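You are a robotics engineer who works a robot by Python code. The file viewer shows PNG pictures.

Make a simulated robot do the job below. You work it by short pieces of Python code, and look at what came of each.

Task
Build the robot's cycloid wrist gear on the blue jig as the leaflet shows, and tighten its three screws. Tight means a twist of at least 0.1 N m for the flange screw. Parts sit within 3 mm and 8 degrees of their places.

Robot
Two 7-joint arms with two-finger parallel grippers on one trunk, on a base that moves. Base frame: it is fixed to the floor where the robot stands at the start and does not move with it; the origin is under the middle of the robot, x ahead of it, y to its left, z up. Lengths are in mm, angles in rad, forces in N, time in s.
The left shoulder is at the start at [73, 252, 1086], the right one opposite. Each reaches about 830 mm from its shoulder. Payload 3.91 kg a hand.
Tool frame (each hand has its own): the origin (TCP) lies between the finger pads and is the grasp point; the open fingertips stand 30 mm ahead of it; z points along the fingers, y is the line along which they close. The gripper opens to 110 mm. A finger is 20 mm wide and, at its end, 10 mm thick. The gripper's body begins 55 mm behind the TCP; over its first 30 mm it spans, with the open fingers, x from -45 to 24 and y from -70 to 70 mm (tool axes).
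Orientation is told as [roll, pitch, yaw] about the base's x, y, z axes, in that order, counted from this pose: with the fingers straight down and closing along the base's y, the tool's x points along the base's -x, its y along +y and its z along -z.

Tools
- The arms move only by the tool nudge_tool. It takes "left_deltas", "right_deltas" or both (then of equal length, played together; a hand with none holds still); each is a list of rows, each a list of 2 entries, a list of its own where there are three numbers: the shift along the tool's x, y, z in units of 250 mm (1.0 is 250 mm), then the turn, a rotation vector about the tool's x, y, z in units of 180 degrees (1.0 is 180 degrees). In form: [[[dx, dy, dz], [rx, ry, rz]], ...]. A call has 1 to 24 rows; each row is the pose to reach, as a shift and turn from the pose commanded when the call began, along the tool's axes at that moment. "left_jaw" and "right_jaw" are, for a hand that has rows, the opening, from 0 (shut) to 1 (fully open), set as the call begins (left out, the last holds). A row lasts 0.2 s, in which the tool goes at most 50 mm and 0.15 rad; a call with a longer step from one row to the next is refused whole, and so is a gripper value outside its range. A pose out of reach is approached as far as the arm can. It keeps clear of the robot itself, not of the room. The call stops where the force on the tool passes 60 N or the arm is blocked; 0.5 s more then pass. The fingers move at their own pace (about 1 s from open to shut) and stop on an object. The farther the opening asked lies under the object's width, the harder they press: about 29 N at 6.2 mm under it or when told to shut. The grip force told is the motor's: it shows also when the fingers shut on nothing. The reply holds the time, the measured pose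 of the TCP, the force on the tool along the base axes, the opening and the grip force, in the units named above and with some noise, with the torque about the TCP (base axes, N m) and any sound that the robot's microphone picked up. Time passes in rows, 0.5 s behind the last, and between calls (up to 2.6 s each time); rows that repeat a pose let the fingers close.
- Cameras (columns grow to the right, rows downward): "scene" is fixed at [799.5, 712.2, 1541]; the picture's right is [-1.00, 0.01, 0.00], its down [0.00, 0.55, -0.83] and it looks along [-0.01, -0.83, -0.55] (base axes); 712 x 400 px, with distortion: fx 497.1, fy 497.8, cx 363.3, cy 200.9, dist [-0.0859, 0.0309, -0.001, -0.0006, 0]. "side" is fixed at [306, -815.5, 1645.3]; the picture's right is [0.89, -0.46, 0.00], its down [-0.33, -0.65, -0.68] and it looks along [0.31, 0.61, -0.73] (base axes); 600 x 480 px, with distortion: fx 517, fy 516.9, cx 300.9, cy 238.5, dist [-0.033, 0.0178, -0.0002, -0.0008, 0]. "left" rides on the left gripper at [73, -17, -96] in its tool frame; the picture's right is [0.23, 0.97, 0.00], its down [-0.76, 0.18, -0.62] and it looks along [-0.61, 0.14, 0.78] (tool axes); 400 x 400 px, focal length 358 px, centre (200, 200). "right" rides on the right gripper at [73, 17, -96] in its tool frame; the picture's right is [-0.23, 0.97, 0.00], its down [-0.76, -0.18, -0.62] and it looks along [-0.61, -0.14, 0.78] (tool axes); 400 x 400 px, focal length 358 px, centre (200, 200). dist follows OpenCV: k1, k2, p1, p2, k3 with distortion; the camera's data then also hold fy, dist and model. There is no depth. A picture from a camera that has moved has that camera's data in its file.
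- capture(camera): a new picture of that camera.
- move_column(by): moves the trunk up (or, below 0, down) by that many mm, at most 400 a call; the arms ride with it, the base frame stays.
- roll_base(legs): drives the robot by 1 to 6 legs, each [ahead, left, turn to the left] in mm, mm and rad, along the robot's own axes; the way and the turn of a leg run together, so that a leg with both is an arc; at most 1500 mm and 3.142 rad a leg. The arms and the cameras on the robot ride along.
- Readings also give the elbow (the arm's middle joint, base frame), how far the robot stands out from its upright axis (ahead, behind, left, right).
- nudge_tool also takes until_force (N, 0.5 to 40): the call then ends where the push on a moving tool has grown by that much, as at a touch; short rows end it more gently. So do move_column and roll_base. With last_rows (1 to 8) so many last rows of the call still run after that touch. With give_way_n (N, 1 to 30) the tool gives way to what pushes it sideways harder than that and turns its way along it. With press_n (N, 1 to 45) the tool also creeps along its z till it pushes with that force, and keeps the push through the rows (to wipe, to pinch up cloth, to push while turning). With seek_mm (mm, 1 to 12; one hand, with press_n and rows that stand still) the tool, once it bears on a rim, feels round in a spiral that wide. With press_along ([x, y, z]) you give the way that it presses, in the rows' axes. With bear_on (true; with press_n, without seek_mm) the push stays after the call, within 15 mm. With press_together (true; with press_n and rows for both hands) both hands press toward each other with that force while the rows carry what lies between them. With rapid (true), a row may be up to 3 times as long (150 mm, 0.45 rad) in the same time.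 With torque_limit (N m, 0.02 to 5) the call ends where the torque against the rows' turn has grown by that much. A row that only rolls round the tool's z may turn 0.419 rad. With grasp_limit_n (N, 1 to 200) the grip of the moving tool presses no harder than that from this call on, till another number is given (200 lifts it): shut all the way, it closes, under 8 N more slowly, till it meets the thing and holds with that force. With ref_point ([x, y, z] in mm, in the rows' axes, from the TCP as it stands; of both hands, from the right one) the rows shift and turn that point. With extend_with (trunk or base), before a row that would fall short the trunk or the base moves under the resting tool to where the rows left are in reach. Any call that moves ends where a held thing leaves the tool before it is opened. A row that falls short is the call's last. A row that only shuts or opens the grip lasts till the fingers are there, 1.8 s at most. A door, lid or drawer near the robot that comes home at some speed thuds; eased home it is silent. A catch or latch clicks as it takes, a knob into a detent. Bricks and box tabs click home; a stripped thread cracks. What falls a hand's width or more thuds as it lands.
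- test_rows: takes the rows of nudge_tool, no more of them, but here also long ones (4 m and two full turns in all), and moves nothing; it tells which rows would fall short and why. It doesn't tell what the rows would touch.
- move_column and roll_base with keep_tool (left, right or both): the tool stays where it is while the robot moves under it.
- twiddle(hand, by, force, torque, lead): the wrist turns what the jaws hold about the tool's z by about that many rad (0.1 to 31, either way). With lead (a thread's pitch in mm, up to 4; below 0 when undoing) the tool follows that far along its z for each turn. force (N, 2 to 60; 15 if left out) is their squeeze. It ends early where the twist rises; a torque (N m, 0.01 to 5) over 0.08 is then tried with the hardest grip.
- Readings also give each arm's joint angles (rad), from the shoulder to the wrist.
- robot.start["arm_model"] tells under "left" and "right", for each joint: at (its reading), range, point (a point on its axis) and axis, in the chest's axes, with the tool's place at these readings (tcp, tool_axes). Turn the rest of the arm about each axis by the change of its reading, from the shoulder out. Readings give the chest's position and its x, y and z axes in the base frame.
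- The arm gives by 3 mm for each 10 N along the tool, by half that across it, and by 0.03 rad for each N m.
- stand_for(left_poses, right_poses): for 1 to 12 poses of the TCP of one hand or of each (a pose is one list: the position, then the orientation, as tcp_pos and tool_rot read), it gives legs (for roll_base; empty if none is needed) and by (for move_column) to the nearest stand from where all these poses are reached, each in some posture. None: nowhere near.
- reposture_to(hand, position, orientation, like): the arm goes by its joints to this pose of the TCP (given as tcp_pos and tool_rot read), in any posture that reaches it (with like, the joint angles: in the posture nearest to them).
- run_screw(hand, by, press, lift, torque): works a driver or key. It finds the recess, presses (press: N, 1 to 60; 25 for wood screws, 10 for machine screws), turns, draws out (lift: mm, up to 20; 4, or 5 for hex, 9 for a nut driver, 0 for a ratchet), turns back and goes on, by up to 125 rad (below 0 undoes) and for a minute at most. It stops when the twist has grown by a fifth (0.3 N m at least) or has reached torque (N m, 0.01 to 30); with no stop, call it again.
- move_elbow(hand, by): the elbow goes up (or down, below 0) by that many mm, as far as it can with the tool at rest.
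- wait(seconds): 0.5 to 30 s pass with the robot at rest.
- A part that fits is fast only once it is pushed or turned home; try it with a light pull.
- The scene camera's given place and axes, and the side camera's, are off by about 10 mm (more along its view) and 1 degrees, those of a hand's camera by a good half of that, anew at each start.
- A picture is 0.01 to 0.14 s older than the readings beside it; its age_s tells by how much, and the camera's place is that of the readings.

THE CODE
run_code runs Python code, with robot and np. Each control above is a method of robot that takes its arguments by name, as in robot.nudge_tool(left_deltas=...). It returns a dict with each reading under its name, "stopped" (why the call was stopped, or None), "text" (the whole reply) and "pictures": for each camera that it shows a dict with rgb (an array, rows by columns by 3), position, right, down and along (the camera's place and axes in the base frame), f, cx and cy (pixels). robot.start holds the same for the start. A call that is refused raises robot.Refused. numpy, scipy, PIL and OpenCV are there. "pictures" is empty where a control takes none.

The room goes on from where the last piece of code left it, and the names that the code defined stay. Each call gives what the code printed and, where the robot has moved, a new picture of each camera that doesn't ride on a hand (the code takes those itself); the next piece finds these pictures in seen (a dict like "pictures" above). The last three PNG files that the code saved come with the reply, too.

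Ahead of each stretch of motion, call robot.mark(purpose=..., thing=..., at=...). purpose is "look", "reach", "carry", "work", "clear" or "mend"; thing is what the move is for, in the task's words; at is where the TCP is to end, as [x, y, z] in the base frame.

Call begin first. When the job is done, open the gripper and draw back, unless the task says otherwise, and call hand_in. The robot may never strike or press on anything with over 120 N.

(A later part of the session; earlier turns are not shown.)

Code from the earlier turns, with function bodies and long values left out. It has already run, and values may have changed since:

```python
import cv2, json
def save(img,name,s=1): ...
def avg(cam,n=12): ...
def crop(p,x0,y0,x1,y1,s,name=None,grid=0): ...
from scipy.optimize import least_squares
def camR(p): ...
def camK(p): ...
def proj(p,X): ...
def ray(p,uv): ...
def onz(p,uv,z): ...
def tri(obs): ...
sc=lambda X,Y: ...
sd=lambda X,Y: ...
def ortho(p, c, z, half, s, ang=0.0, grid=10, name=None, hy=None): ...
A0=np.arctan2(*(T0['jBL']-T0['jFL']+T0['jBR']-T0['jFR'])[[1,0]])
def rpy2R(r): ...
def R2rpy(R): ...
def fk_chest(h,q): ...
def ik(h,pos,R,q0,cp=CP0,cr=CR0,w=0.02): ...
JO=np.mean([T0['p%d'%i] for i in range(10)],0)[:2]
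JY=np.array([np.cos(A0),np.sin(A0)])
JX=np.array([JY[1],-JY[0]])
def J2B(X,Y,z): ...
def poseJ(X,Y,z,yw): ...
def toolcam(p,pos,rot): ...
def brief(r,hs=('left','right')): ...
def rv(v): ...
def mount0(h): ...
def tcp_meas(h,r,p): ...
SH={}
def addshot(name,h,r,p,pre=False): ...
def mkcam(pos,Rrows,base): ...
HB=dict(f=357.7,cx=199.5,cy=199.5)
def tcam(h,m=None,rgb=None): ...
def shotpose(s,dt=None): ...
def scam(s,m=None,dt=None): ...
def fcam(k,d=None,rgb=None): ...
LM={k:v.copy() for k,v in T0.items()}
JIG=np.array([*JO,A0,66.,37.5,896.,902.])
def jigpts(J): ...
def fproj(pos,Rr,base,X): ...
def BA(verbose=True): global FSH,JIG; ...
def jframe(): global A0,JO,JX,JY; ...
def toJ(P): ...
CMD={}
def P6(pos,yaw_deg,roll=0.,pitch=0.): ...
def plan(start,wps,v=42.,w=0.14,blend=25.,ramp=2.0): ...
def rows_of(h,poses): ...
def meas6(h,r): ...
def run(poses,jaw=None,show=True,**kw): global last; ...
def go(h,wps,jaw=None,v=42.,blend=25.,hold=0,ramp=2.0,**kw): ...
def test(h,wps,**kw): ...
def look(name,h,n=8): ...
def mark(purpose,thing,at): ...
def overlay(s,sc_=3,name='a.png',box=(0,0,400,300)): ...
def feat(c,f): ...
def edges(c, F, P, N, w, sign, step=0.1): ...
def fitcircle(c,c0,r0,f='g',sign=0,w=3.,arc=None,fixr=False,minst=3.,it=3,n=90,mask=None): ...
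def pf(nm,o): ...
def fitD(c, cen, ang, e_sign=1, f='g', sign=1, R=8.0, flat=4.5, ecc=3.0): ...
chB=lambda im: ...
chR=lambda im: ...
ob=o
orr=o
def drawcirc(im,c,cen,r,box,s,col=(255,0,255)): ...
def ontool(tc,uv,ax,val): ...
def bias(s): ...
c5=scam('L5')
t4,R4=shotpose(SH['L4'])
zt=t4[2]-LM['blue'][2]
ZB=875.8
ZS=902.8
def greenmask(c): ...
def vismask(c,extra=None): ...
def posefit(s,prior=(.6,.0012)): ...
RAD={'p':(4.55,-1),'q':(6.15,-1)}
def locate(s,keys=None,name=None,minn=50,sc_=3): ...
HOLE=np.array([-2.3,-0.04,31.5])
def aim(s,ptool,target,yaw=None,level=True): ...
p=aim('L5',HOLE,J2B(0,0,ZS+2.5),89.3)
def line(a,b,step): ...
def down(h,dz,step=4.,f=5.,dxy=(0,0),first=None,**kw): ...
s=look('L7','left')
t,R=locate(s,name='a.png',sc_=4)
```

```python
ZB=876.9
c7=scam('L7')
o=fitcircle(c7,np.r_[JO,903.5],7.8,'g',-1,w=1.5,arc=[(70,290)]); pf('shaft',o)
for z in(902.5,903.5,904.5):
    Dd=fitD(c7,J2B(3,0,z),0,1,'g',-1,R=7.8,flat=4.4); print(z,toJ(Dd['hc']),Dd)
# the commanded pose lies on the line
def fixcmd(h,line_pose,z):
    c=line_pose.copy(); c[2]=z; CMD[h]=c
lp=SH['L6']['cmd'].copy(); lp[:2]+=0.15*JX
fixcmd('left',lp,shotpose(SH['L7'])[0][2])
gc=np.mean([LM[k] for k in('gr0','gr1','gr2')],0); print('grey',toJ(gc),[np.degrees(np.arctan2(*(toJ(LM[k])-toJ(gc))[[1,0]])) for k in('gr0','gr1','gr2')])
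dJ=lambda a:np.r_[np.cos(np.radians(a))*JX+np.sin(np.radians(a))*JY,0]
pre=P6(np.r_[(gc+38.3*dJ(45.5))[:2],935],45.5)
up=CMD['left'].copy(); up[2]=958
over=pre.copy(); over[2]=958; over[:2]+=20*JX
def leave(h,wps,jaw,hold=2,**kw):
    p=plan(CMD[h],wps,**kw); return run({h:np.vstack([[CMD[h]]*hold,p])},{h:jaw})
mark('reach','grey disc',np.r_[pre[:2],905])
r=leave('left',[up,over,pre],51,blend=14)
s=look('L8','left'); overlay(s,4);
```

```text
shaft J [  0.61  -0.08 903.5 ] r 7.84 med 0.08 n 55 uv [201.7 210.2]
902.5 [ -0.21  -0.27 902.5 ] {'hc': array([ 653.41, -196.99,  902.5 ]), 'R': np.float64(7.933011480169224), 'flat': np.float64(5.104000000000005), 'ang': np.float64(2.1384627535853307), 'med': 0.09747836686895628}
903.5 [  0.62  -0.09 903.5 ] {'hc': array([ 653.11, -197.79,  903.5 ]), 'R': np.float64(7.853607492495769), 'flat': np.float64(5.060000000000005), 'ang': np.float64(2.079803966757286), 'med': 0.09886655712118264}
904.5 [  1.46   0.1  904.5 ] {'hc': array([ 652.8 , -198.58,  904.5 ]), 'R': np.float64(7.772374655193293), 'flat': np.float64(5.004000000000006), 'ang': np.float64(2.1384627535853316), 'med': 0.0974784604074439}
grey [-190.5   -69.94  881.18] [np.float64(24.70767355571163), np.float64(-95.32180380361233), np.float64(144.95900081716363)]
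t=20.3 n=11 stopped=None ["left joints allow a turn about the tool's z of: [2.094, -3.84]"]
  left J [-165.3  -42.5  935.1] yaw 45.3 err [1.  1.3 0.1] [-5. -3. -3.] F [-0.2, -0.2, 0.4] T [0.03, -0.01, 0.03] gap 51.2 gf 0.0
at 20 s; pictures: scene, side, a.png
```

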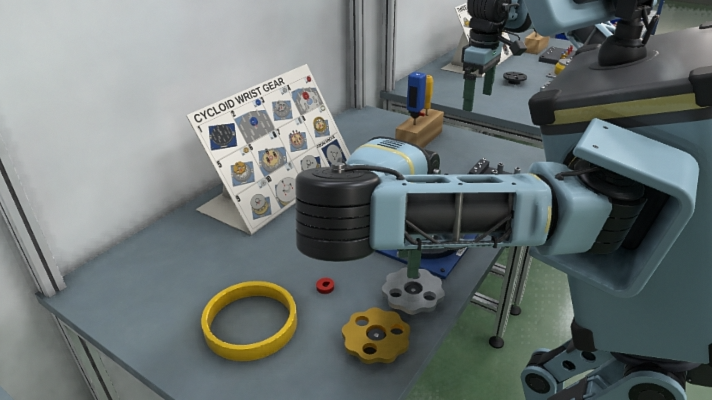

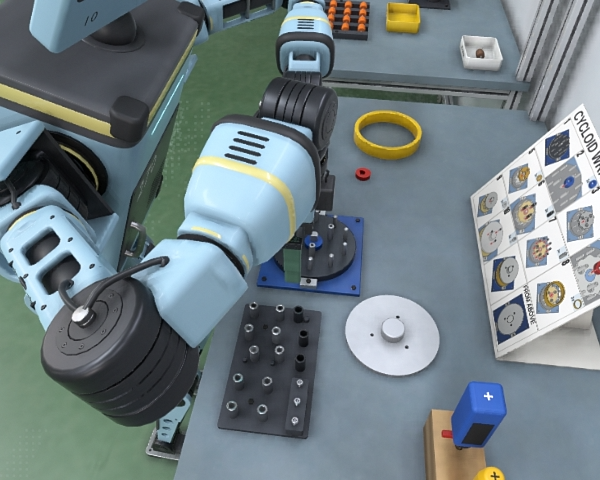

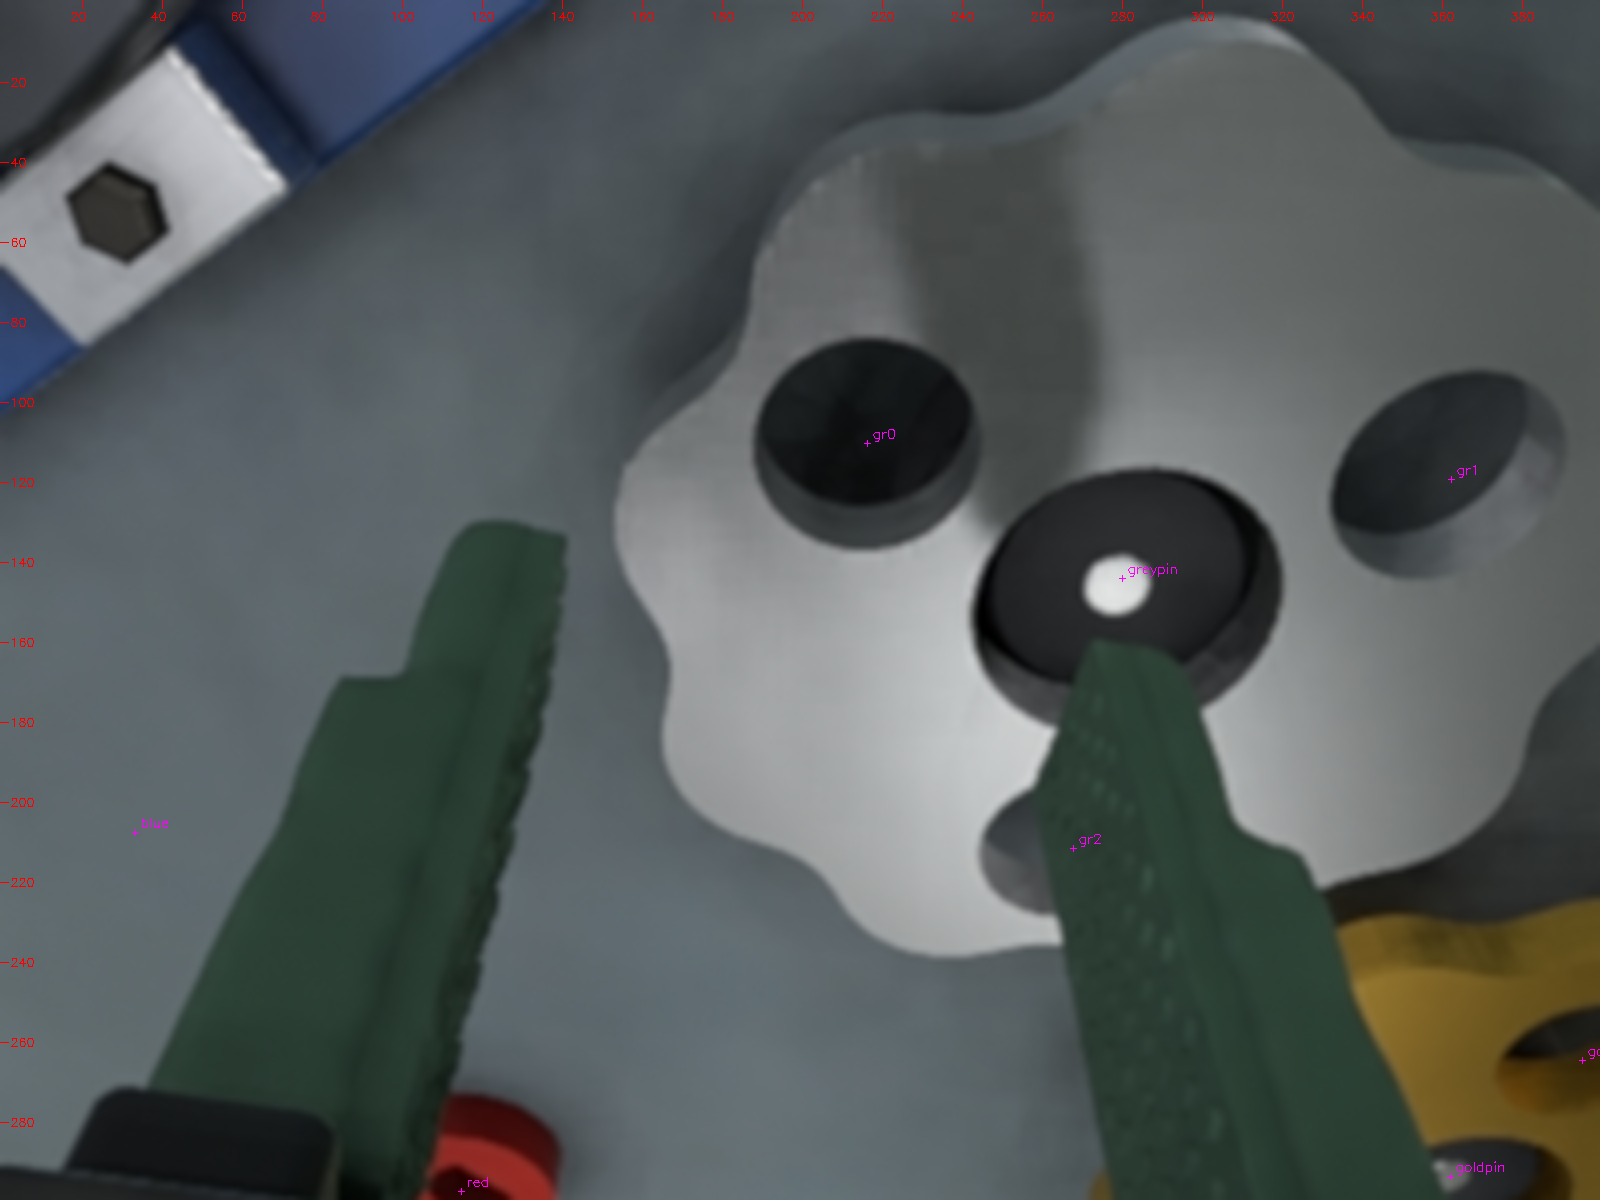

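```python
LG=lambda im:40*np.log(im.mean(2)+10)
c8=scam('L8'); m=vismask(c8); s=SH['L8']
for k in('gr0','gr1'):
    o=fitcircle(c8,LM[k],12.3,'g',0,w=2,mask=m,minst=1.); pf(k,o); s['obs'][k]=o['uv']
o=fitcircle(c8,onz(c8,(278.8,145.8),875)[0],4,'g',-1,w=1.5); pf('dot',o); s['obs']['greypin']=o['uv']
c3=scam('L3'); o=fitcircle(c3,LM['gr0'],12.3,'g',1,w=1.5); pf('gr0 L3',o); SH['L3']['obs']['gr0']=o['uv']
SH['L4']['obs'].pop('jBL',None)
BA(); jframe(); c8=scam('L8'); m=vismask(c8)
zt=LM['gr0'][2]; print(toJ(LM['greypin']),zt,JIG[5:],toJ(LM['blue']))
def discprof(th,ph,R=66.,e=3.,rr=8.,N=10):
    t=np.asarray(th); x=R*np.cos(t)-e*np.cos(N*t); y=R*np.sin(t)-e*np.sin(N*t); dx=-R*np.sin(t)+e*N*np.sin(N*t); dy=R*np.cos(t)-e*N*np.cos(N*t); n=np.hypot(dx,dy); nx,ny=dy/n,-dx/n
    P=np.c_[x-rr*nx,y-rr*ny]; Rm=np.array([[np.cos(ph),-np.sin(ph)],[np.sin(ph),np.cos(ph)]]); return P@Rm.T,np.c_[nx,ny]@Rm.T
def discmodel(hole_ang,gold,rr=8.):
    th=np.linspace(0,2*np.pi,270,endpoint=False); P,N=discprof(th,np.radians(hole_ang+(20 if gold else 0)),rr=rr); a=np.linspace(0,2*np.pi,60,endpoint=False); U=np.c_[np.cos(a),np.sin(a)]
    Ps=[P,18.3*U]; Ns=[N,-U]; ids=[np.zeros(len(P)),np.ones(60)]
    for i in range(3):
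        b=np.radians(hole_ang+120*i); Ps.append(37*np.array([np.cos(b),np.sin(b)])+12.3*U); Ns.append(-U); ids.append(np.full(60,2))
    return np.vstack(Ps),np.vstack(Ns),np.concatenate(ids).astype(int)
def J3(P2): return P2[:,:1]*np.r_[JX,0]+P2[:,1:2]*np.r_[JY,0]
def fitdisc(c,cen,ang,gold,f='g',name=None,freez=False,ws=(2.5,1.2,0.8),extra=None):
    F=feat(c,f); m=vismask(c,extra); cen=np.array(cen,float); off=np.zeros(3); o=np.asarray(c['position'])
    for w in ws:
        P,N,ids=discmodel(ang,gold); N3=J3(N); P3=cen+J3(P)+off[ids][:,None]*N3
        t,st,ok=edges(c,F,P3,N3,w,0); ok&=(st>1.5)&m(P3)&(proj(c,P3)[:,1]<285)
        E=(P3+t[:,None]*N3)[ok]
        def g(x):
            Pm,Nm,_=discmodel(ang+x[2],gold); z=cen[2]+(x[6] if freez else 0); Ez=o+(E-o)*((z-o[2])/(cen[2]-o[2]))
            return np.r_[((Ez-(cen+np.r_[x[:2],0]+J3(Pm[ok])))*J3(Nm[ok])).sum(1)-x[3:6][ids[ok]],x[3:6]*0.05,x[6]*.01]
        sol=least_squares(g,np.r_[0,0,0,off,0],loss='cauchy',f_scale=0.15); x=sol.x
        cen=cen+np.r_[x[:2],x[6] if freez else 0]; ang+=x[2]; off=x[3:6]
    print('disc J',toJ(cen).round(2),'ang %.2f'%ang,'off(rim,bore,holes)',off,'n',int((np.abs(sol.fun)<.3).sum()),'of',len(E))
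    if name:
        im=crop(c,0,0,400,300,4); P,N,ids=discmodel(ang,gold)
        for uv in (proj(c,cen+J3(P)+off[ids][:,None]*J3(N))+.5)*4: cv2.circle(im,(int(uv[0]),int(uv[1])),1,(255,0,255),-1)
        save(im,name)
    return cen,ang,off
gc,ga,goff=fitdisc(c8,np.r_[gc[:2],zt],24.8,False,LG,'a.png')
for z in(873,874,875,876,877):
    o=fitcircle(c8,np.r_[gc[:2],z],17,LG,-1,w=1.5,arc=[(20,70),(200,260)],minst=1.); pf('boss %d'%z,o); print('   dot',toJ(onz(c8,SH['L8']['obs']['greypin'],z)[0]))
crop(c8,230,105,330,190,12,'b.png',10)
print(bias('L8')*[1,1,1,1e3,1e3,1e3])
```

```text
gr0 J [-157.18  -53.94  881.17] r 12.33 med 0.00 n 88 uv [216.2 111.9]
gr1 J [-193.78 -106.42  881.19] r 12.42 med 0.01 n 87 uv [361.4 119.7]
dot J [-190.82  -69.51  875.  ] r 3.95 med 0.09 n 90 uv [278.8 145.9]
gr0 L3 J [-156.64  -54.31  881.17] r 12.08 med 0.01 n 90 uv [268.  287.3]
scene rms 0.21 [] 
side rms 0.19 [] 
left rms 0.49 [(2, [0.9, -0.4])] 
right rms 0.65 [(3, [-0.5, -1.1])] 
R0 rms 0.25 [] [ 1.1 -1.   0.1 -0.6  0.1  0. ]
R2 rms 0.18 [] [ 0.3  0.5  0.3  0.4 -0.5 -0.6]
L0 rms 0.09 [] [ 0.1 -0.1  0.2 -0.1 -0.1 -0. ]
L2 rms 0.20 [] [ 0.  -0.1  0.1 -0.1 -0.   0. ]
L3 rms 0.12 [] [ 0.1  0.6 -0.3  0.2  0.2 -0.2]
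L5 rms 0.25 [] [-0.1 -0.9  0.3 -0.3 -0.7  0.7]
L6 rms 0.57 [('p2', [-1.1, 0.2])] [-0.4 -0.5 -0.1 -0.1 -0.1  0.1]
L7 rms 0.20 [] [ 0.2  0.6 -0.4 -0.1  0.5 -0.6]
L8 rms 0.08 [] [-0.3 -0.1 -0.1  0.   0.1 -0. ]
scene [-1.52 -5.02 -1.12 -0.51 -0.15  0.05] side [ 0.37  1.04  2.32 -0.32 -0.57  0.43]
mL [ 5.1  -1.43  4.    0.32 -0.06  0.4 ] sd [0.42 0.3  0.84 0.09 0.1  0.09]
mR [-8.17  9.49  3.67  0.55 -0.39 -0.55] sd [0.44 0.43 0.83 0.13 0.14 0.1 ]
JIG [ 653.77 -197.41   -0.58   65.94   37.08  905.29  911.45] -33.3949756890388 sd [0.31 0.36 0.   0.16 0.15 0.9  0.93] FSH [ 9.73 29.91  0.74]
[-190.4   -70.03  875.08] 881.3375263201635 [905.29 911.45] [-161.08   76.48  861.09]
disc J [-190.3   -70.04  881.34] ang 25.06 off(rim,bore,holes) [-0.57  0.55  0.1 ] n 328 of 360
boss 873 J [-189.6   -64.57  873.  ] r 20.82 med 0.31 n 10 uv [267.3 147.6]
   dot [-191.7   -69.77  873.  ]
boss 874 J [-192.75  -68.95  874.  ] r 15.57 med 0.14 n 21 uv [278.5 149.3]
   dot [-191.08  -69.87  874.  ]
boss 875 J [-191.91  -69.48  875.  ] r 15.59 med 0.10 n 18 uv [279.1 148.6]
   dot [-190.46  -69.97  875.  ]
boss 876 J [-191.36  -69.56  876.  ] r 15.53 med 0.10 n 19 uv [279.1 148.8]
   dot [-189.85  -70.07  876.  ]
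boss 877 J [-190.87  -69.27  877.  ] r 15.24 med 0.11 n 20 uv [278.5 149.4]
   dot [-189.23  -70.18  877.  ]
[ 0.75  1.21 -0.22 -4.62 -3.   -3.55]
at 20 s; pictures: a.png, b.png
```

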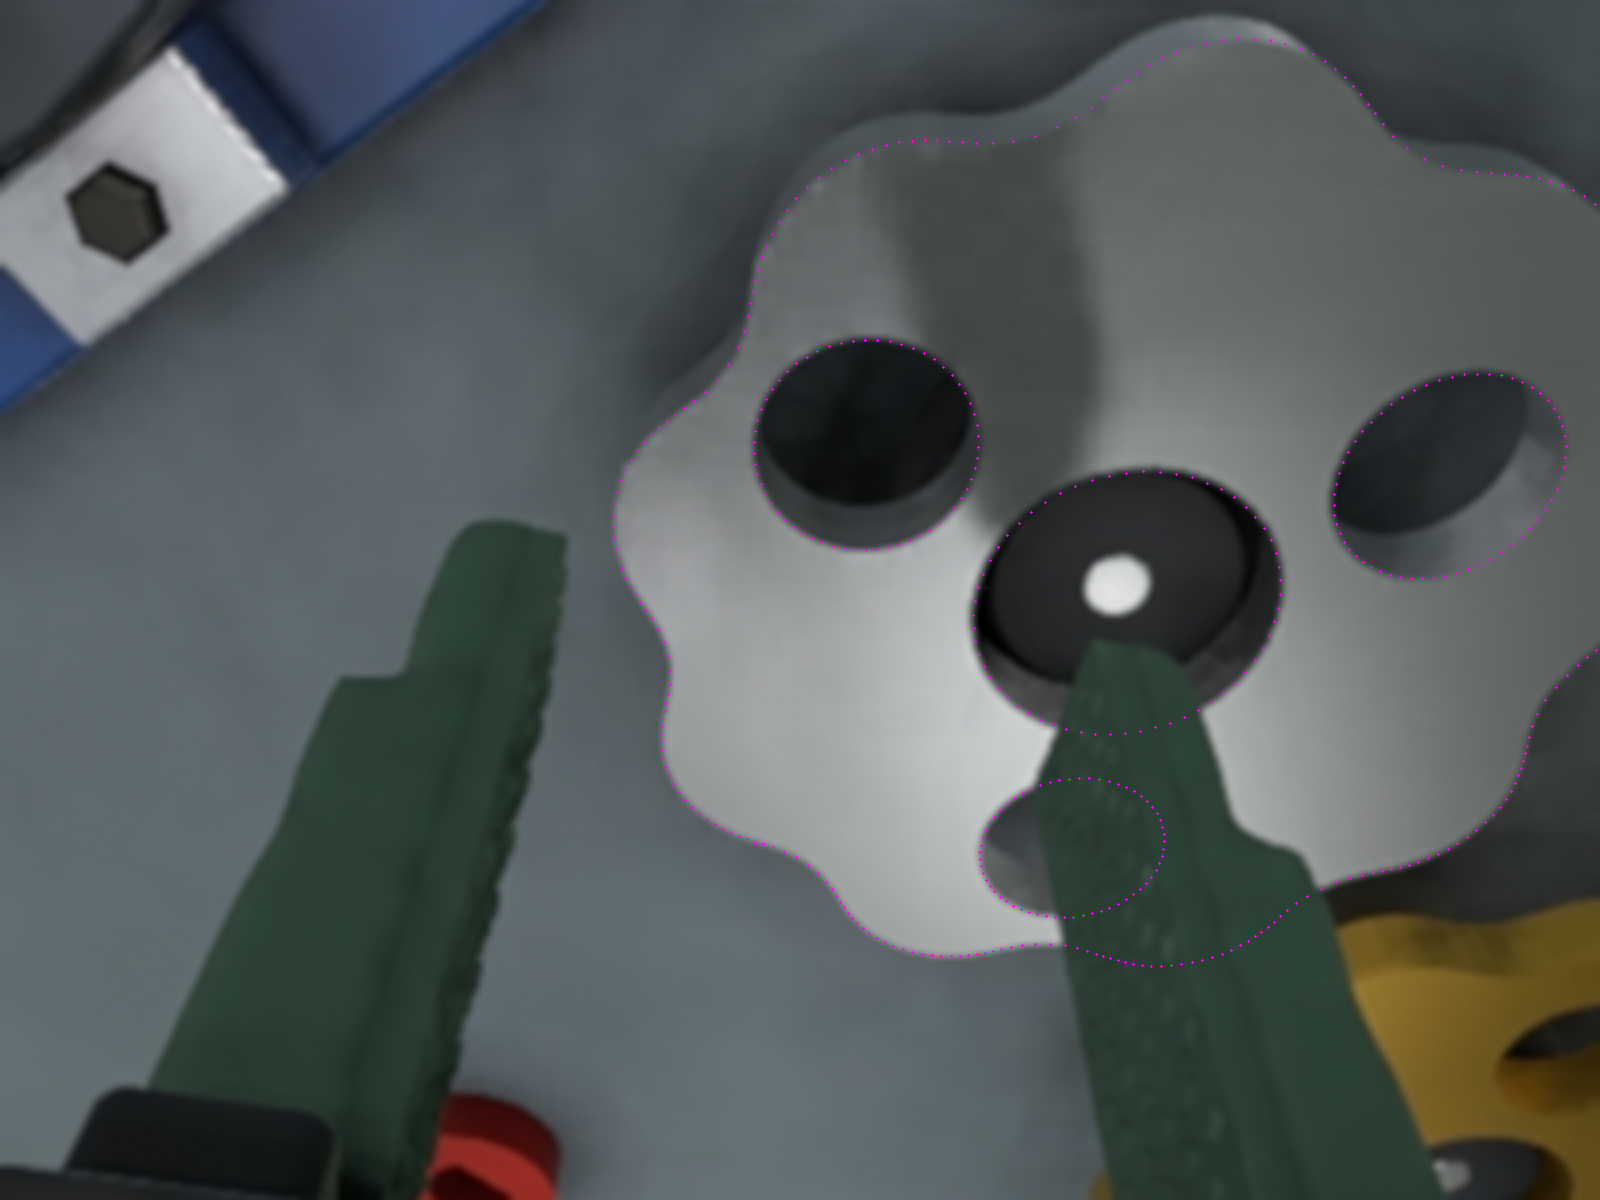

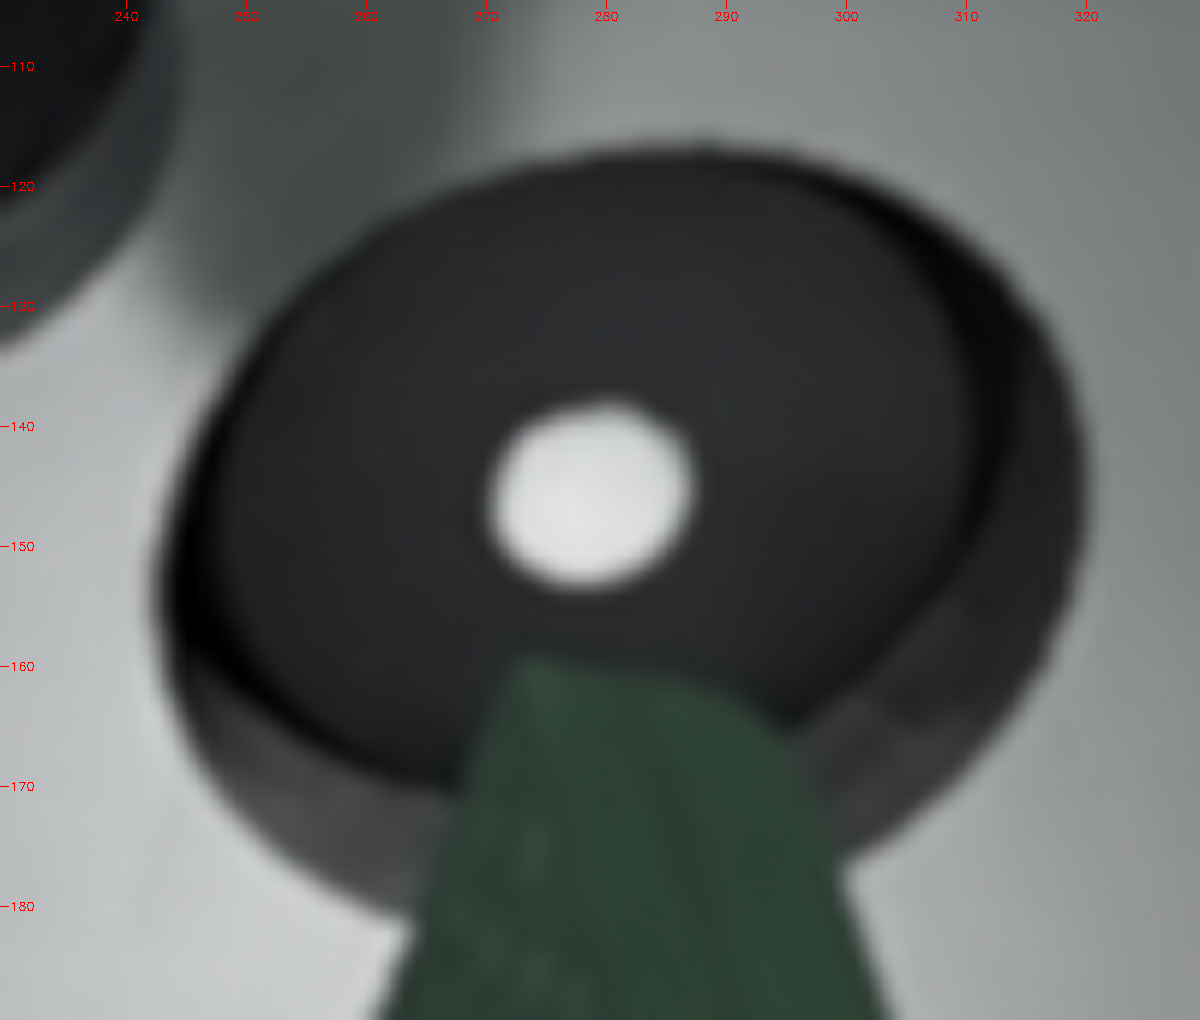

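```python
gc,ga,goff=fitdisc(c8,gc,ga,False,'g')
g=aim('L8',np.zeros(3),np.r_[(gc+37.9*dJ(ga+20))[:2],zt-5.6+30],ga+20); print(toJ(g[:3]))
mark('reach','grey disc',g)
mid=g.copy(); mid[2]+=9
p=np.vstack([line(CMD['left'],mid,5.),line(mid,g,3.)])
r=run({'left':p},until_force=4)
if not r['stopped']:
    r=run({'left':[CMD['left']]},{'left':0})
s=look('L9','left'); overlay(s,4);
```

```text
disc J [-190.25  -70.04  881.34] ang 25.08 off(rim,bore,holes) [-0.65  0.31 -0.02] n 367 of 386
[-162.06  -43.17  905.95]
t=22.2 n=8 stopped=None ["left joints allow a turn about the tool's z of: [2.094, -3.84]"]
  left J [-162.1  -41.7  906.4] yaw 45.4 err [ 1.3 -0.8  0.4] [ 1. -0.  3.] F [0.6, -0.7, 0.0] T [0.0, -0.03, 0.03] gap 51.2 gf 0.0
t=23.2 n=1 stopped=None ['left_mean force: [0.07, 0.3, -0.15]', 'right_mean force: [-0.07, 0.07, 0.23]', "left joints allow a turn about the tool's z of: [2.094, -3.84]"]
  left J [-162.6  -41.9  906.3] yaw 45.4 err [ 1.4 -0.3  0.3] [ 3. -1.  3.] F [0.2, -1.1, 0.7] T [-0.01, 0.07, 0.03] gap 44.0 gf 28.9
at 23 s; pictures: scene, side, a.png
```

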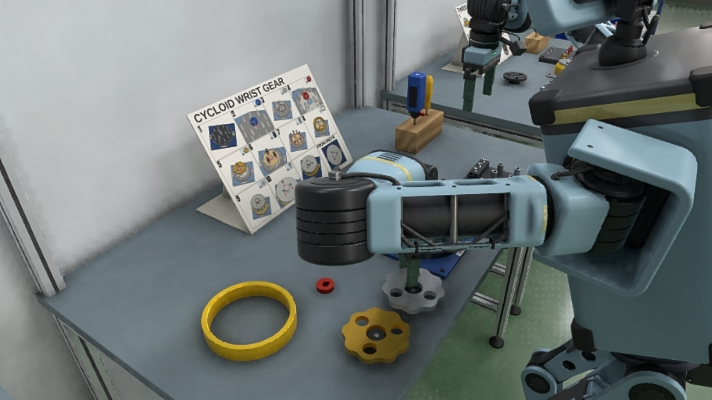

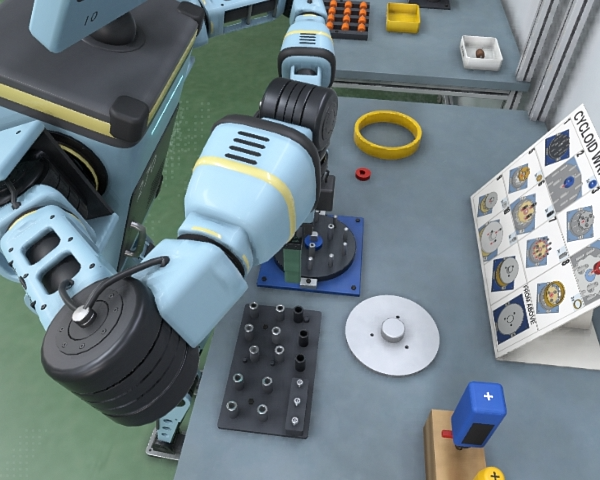

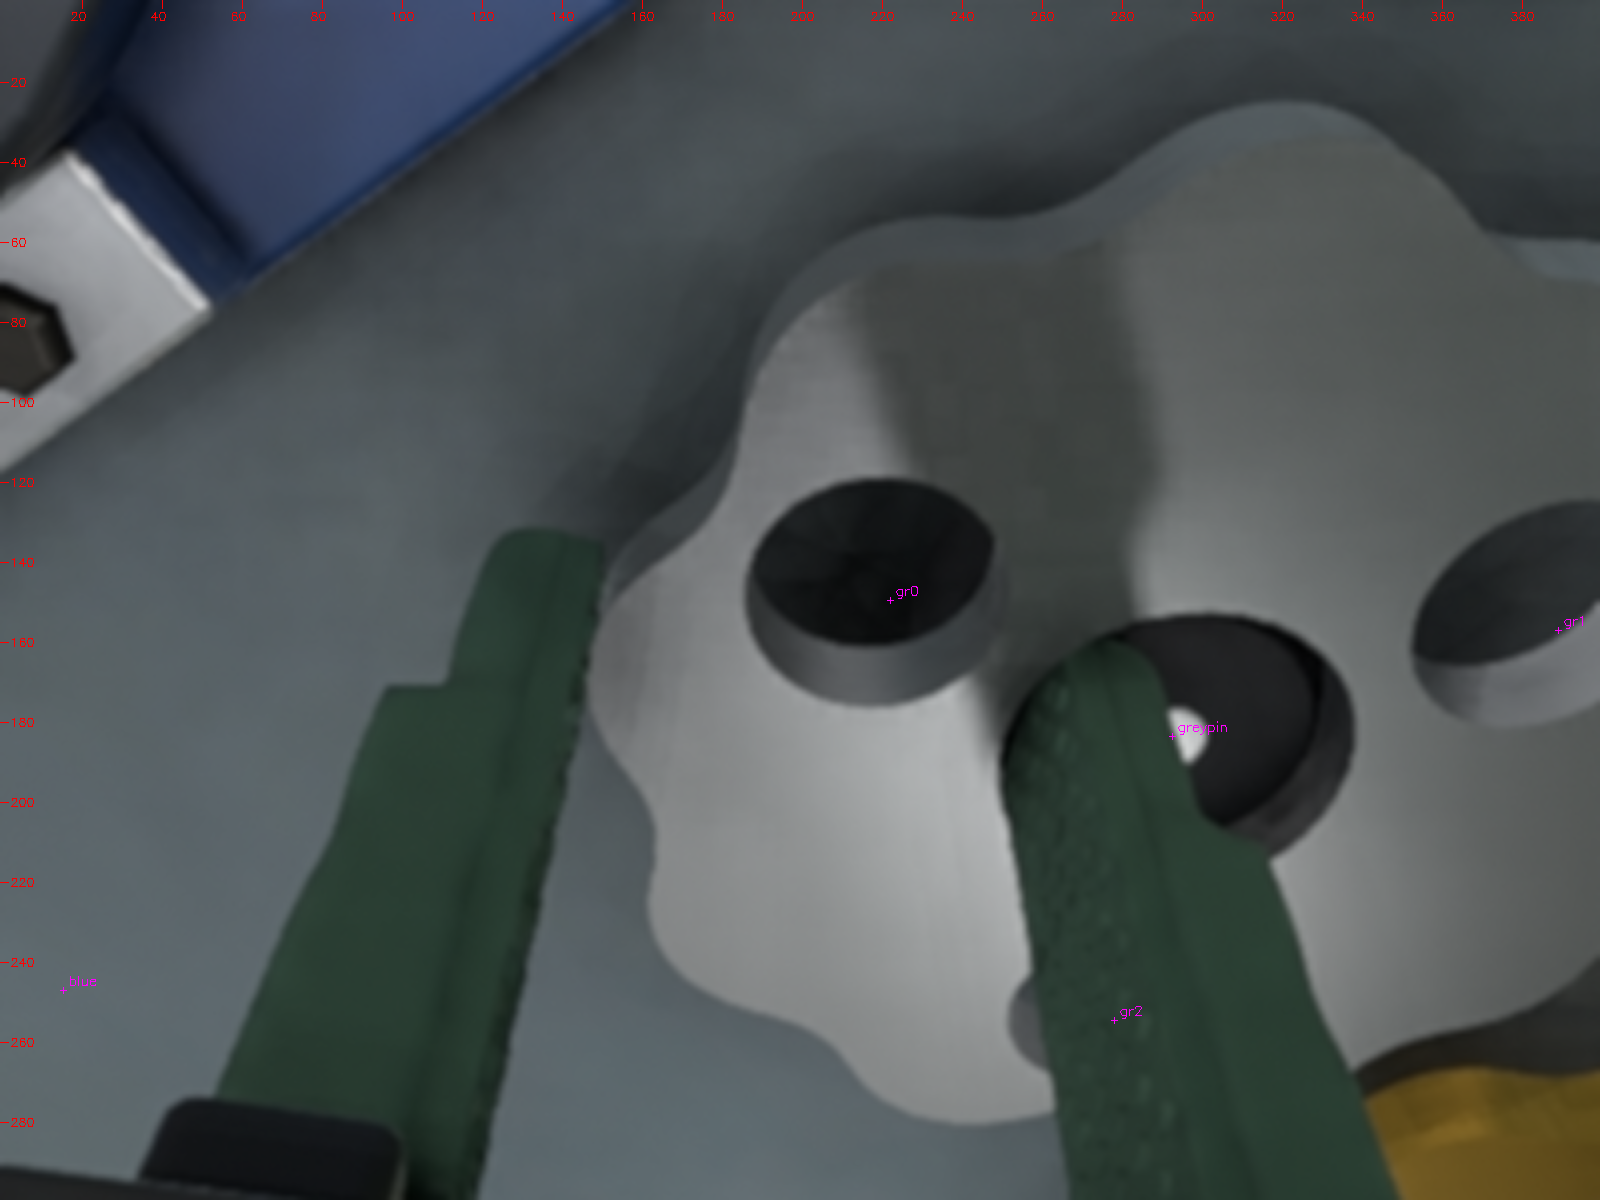

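```python
def inhand_disc(s,ctool,angrel,gold,name=None,f='g',ws=(2.5,1.2,0.8),freez=False):
    t,R=shotpose(s); yaw=np.degrees(R2rpy(R)[2]-A0)
    cen,ang,off=fitdisc(scam(s),t+R@ctool,angrel+yaw,gold,f,name,ws=ws,freez=freez)
    ct=R.T@(cen-t); print('  in hand',ct,'rel ang %.2f'%(ang-yaw)); return ct,ang-yaw
s=SH['L9']; t,R=shotpose(s)
CT,AR=inhand_disc(s,R.T@(gc-t),-20,False)
CT,AR=inhand_disc(s,CT,AR,False,freez=True,ws=(1,.8))
mark('carry','grey disc',np.r_[(J2B(3,0,0)+38*dJ(20))[:2],917])
up=CMD['left'].copy(); up[2]+=22
r=go('left',[up],v=8)
s=look('L10','left'); CT2,AR2=inhand_disc(s,CT,AR,False,'a.png',freez=True)
```

```text
disc J [-189.04  -69.46  881.34] ang 25.99 off(rim,bore,holes) [-0.78  0.33 -0.07] n 282 of 297
  in hand [ 0.2  37.81 24.89] rel ang -19.35
disc J [-189.63  -69.36  880.57] ang 25.97 off(rim,bore,holes) [-0.43  0.2  -0.14] n 288 of 298
  in hand [-0.29 38.16 25.66] rel ang -19.37
t=24.7 n=5 stopped=None ["left joints allow a turn about the tool's z of: [2.094, -3.84]"]
  left J [-161.6  -43.1  928.1] yaw 45.4 err [-0.2 -0.5  0.1] [-3. -0.  2.] F [-0.8, -0.1, -7.2] T [-0.26, -0.09, 0.01] gap 44.0 gf 29.3
disc J [-188.91  -70.01  901.33] ang 26.11 off(rim,bore,holes) [-0.46  0.12 -0.14] n 290 of 303
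  in hand [-0.39 38.12 25.77] rel ang -19.23
at 25 s; pictures: scene, side, a.png
```

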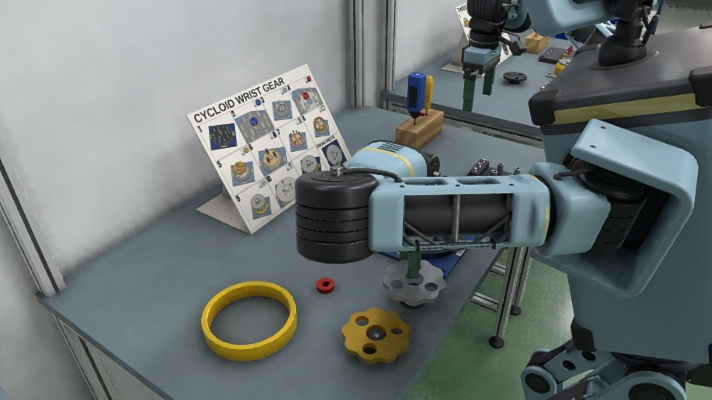

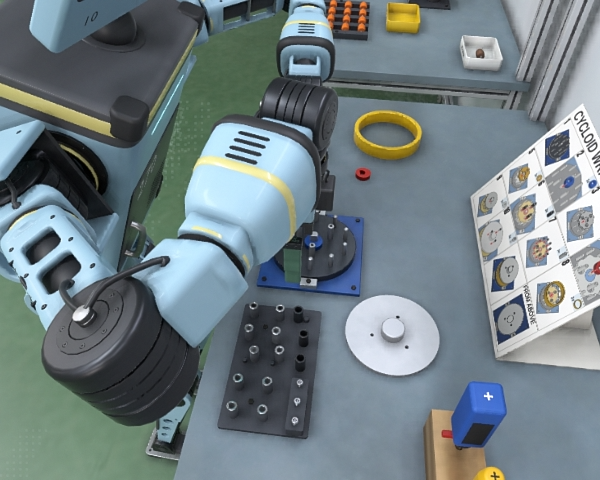

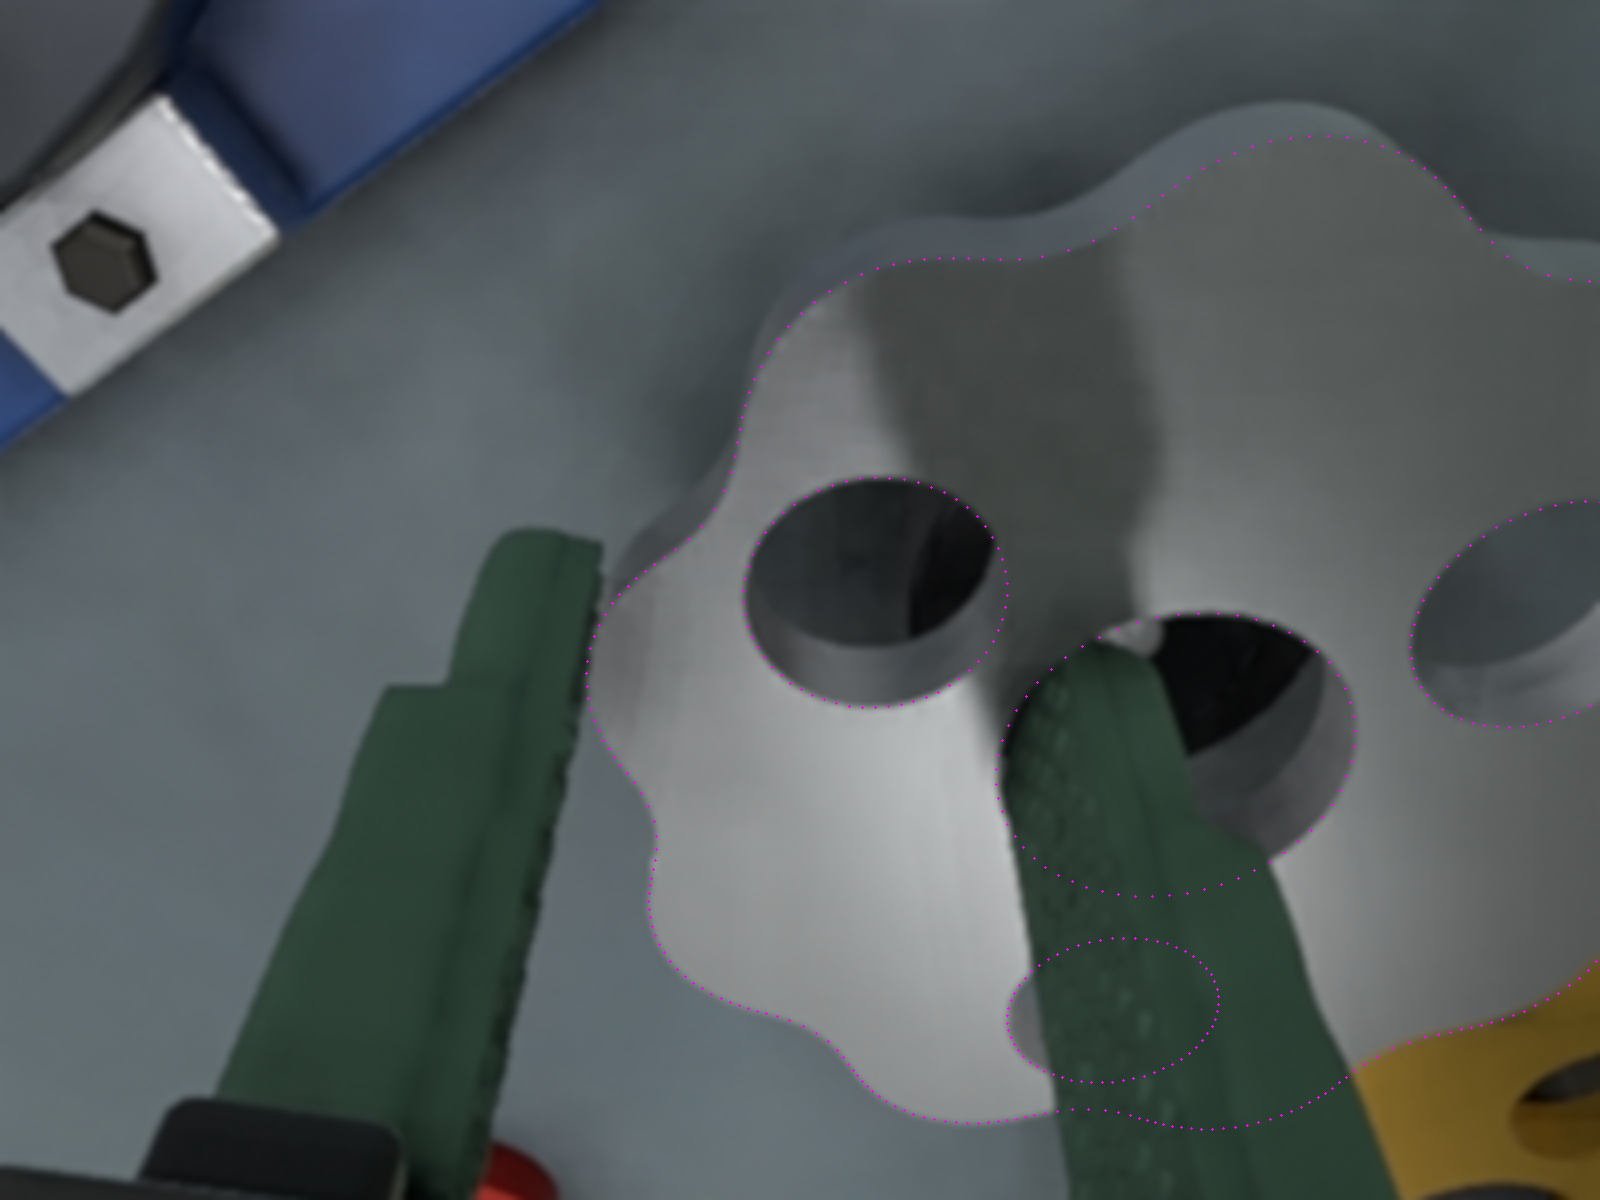

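```python
CT=np.array([-0.1,38.0,25.4]); DB=CT+[0,0,10]
pre=aim('L10',DB,J2B(3,0,918),19.25); 
a=CMD['left'].copy(); a[2]=964; b=pre.copy(); b[2]=964; b[:2]-=10*JX
r=go('left',[a,b,pre],v=26,blend=12,ramp=3)
s=look('L11','left'); t,R=locate(s,name='a.png',sc_=4); print('disc J',toJ(t+R@DB))
CT2,AR2=inhand_disc(s,CT,-19.25,False,'b.png')
```

```text
t=27.5 n=12 stopped=None ["left joints allow a turn about the tool's z of: [1.745, -4.189]"]
  left J [ 38.8  13.9 954.9] yaw 19.2 err [ 1.2 -0.9  0.6] [3. 6. 0.] F [-0.5, 0.4, -6.4] T [-0.24, 0.07, 0.03] gap 44.0 gf 29.4
located J [ 39.31  13.58 954.46] rpy [ 0.31  0.29 19.15] res {'p0': 0.2, 'p1': 0.2, 'q0': 0.3} bias [ 0.7 -1.2  0.2  2.1  5.1 -0.6]
disc J [  3.26   0.98 919.26]
disc J [  3.39   1.03 929.26] ang -0.11 off(rim,bore,holes) [-0.7   0.12 -0.11] n 277 of 294
  in hand [-0.05 37.92 25.4 ] rel ang -19.27
at 28 s; pictures: scene, side, a.png, b.png
```

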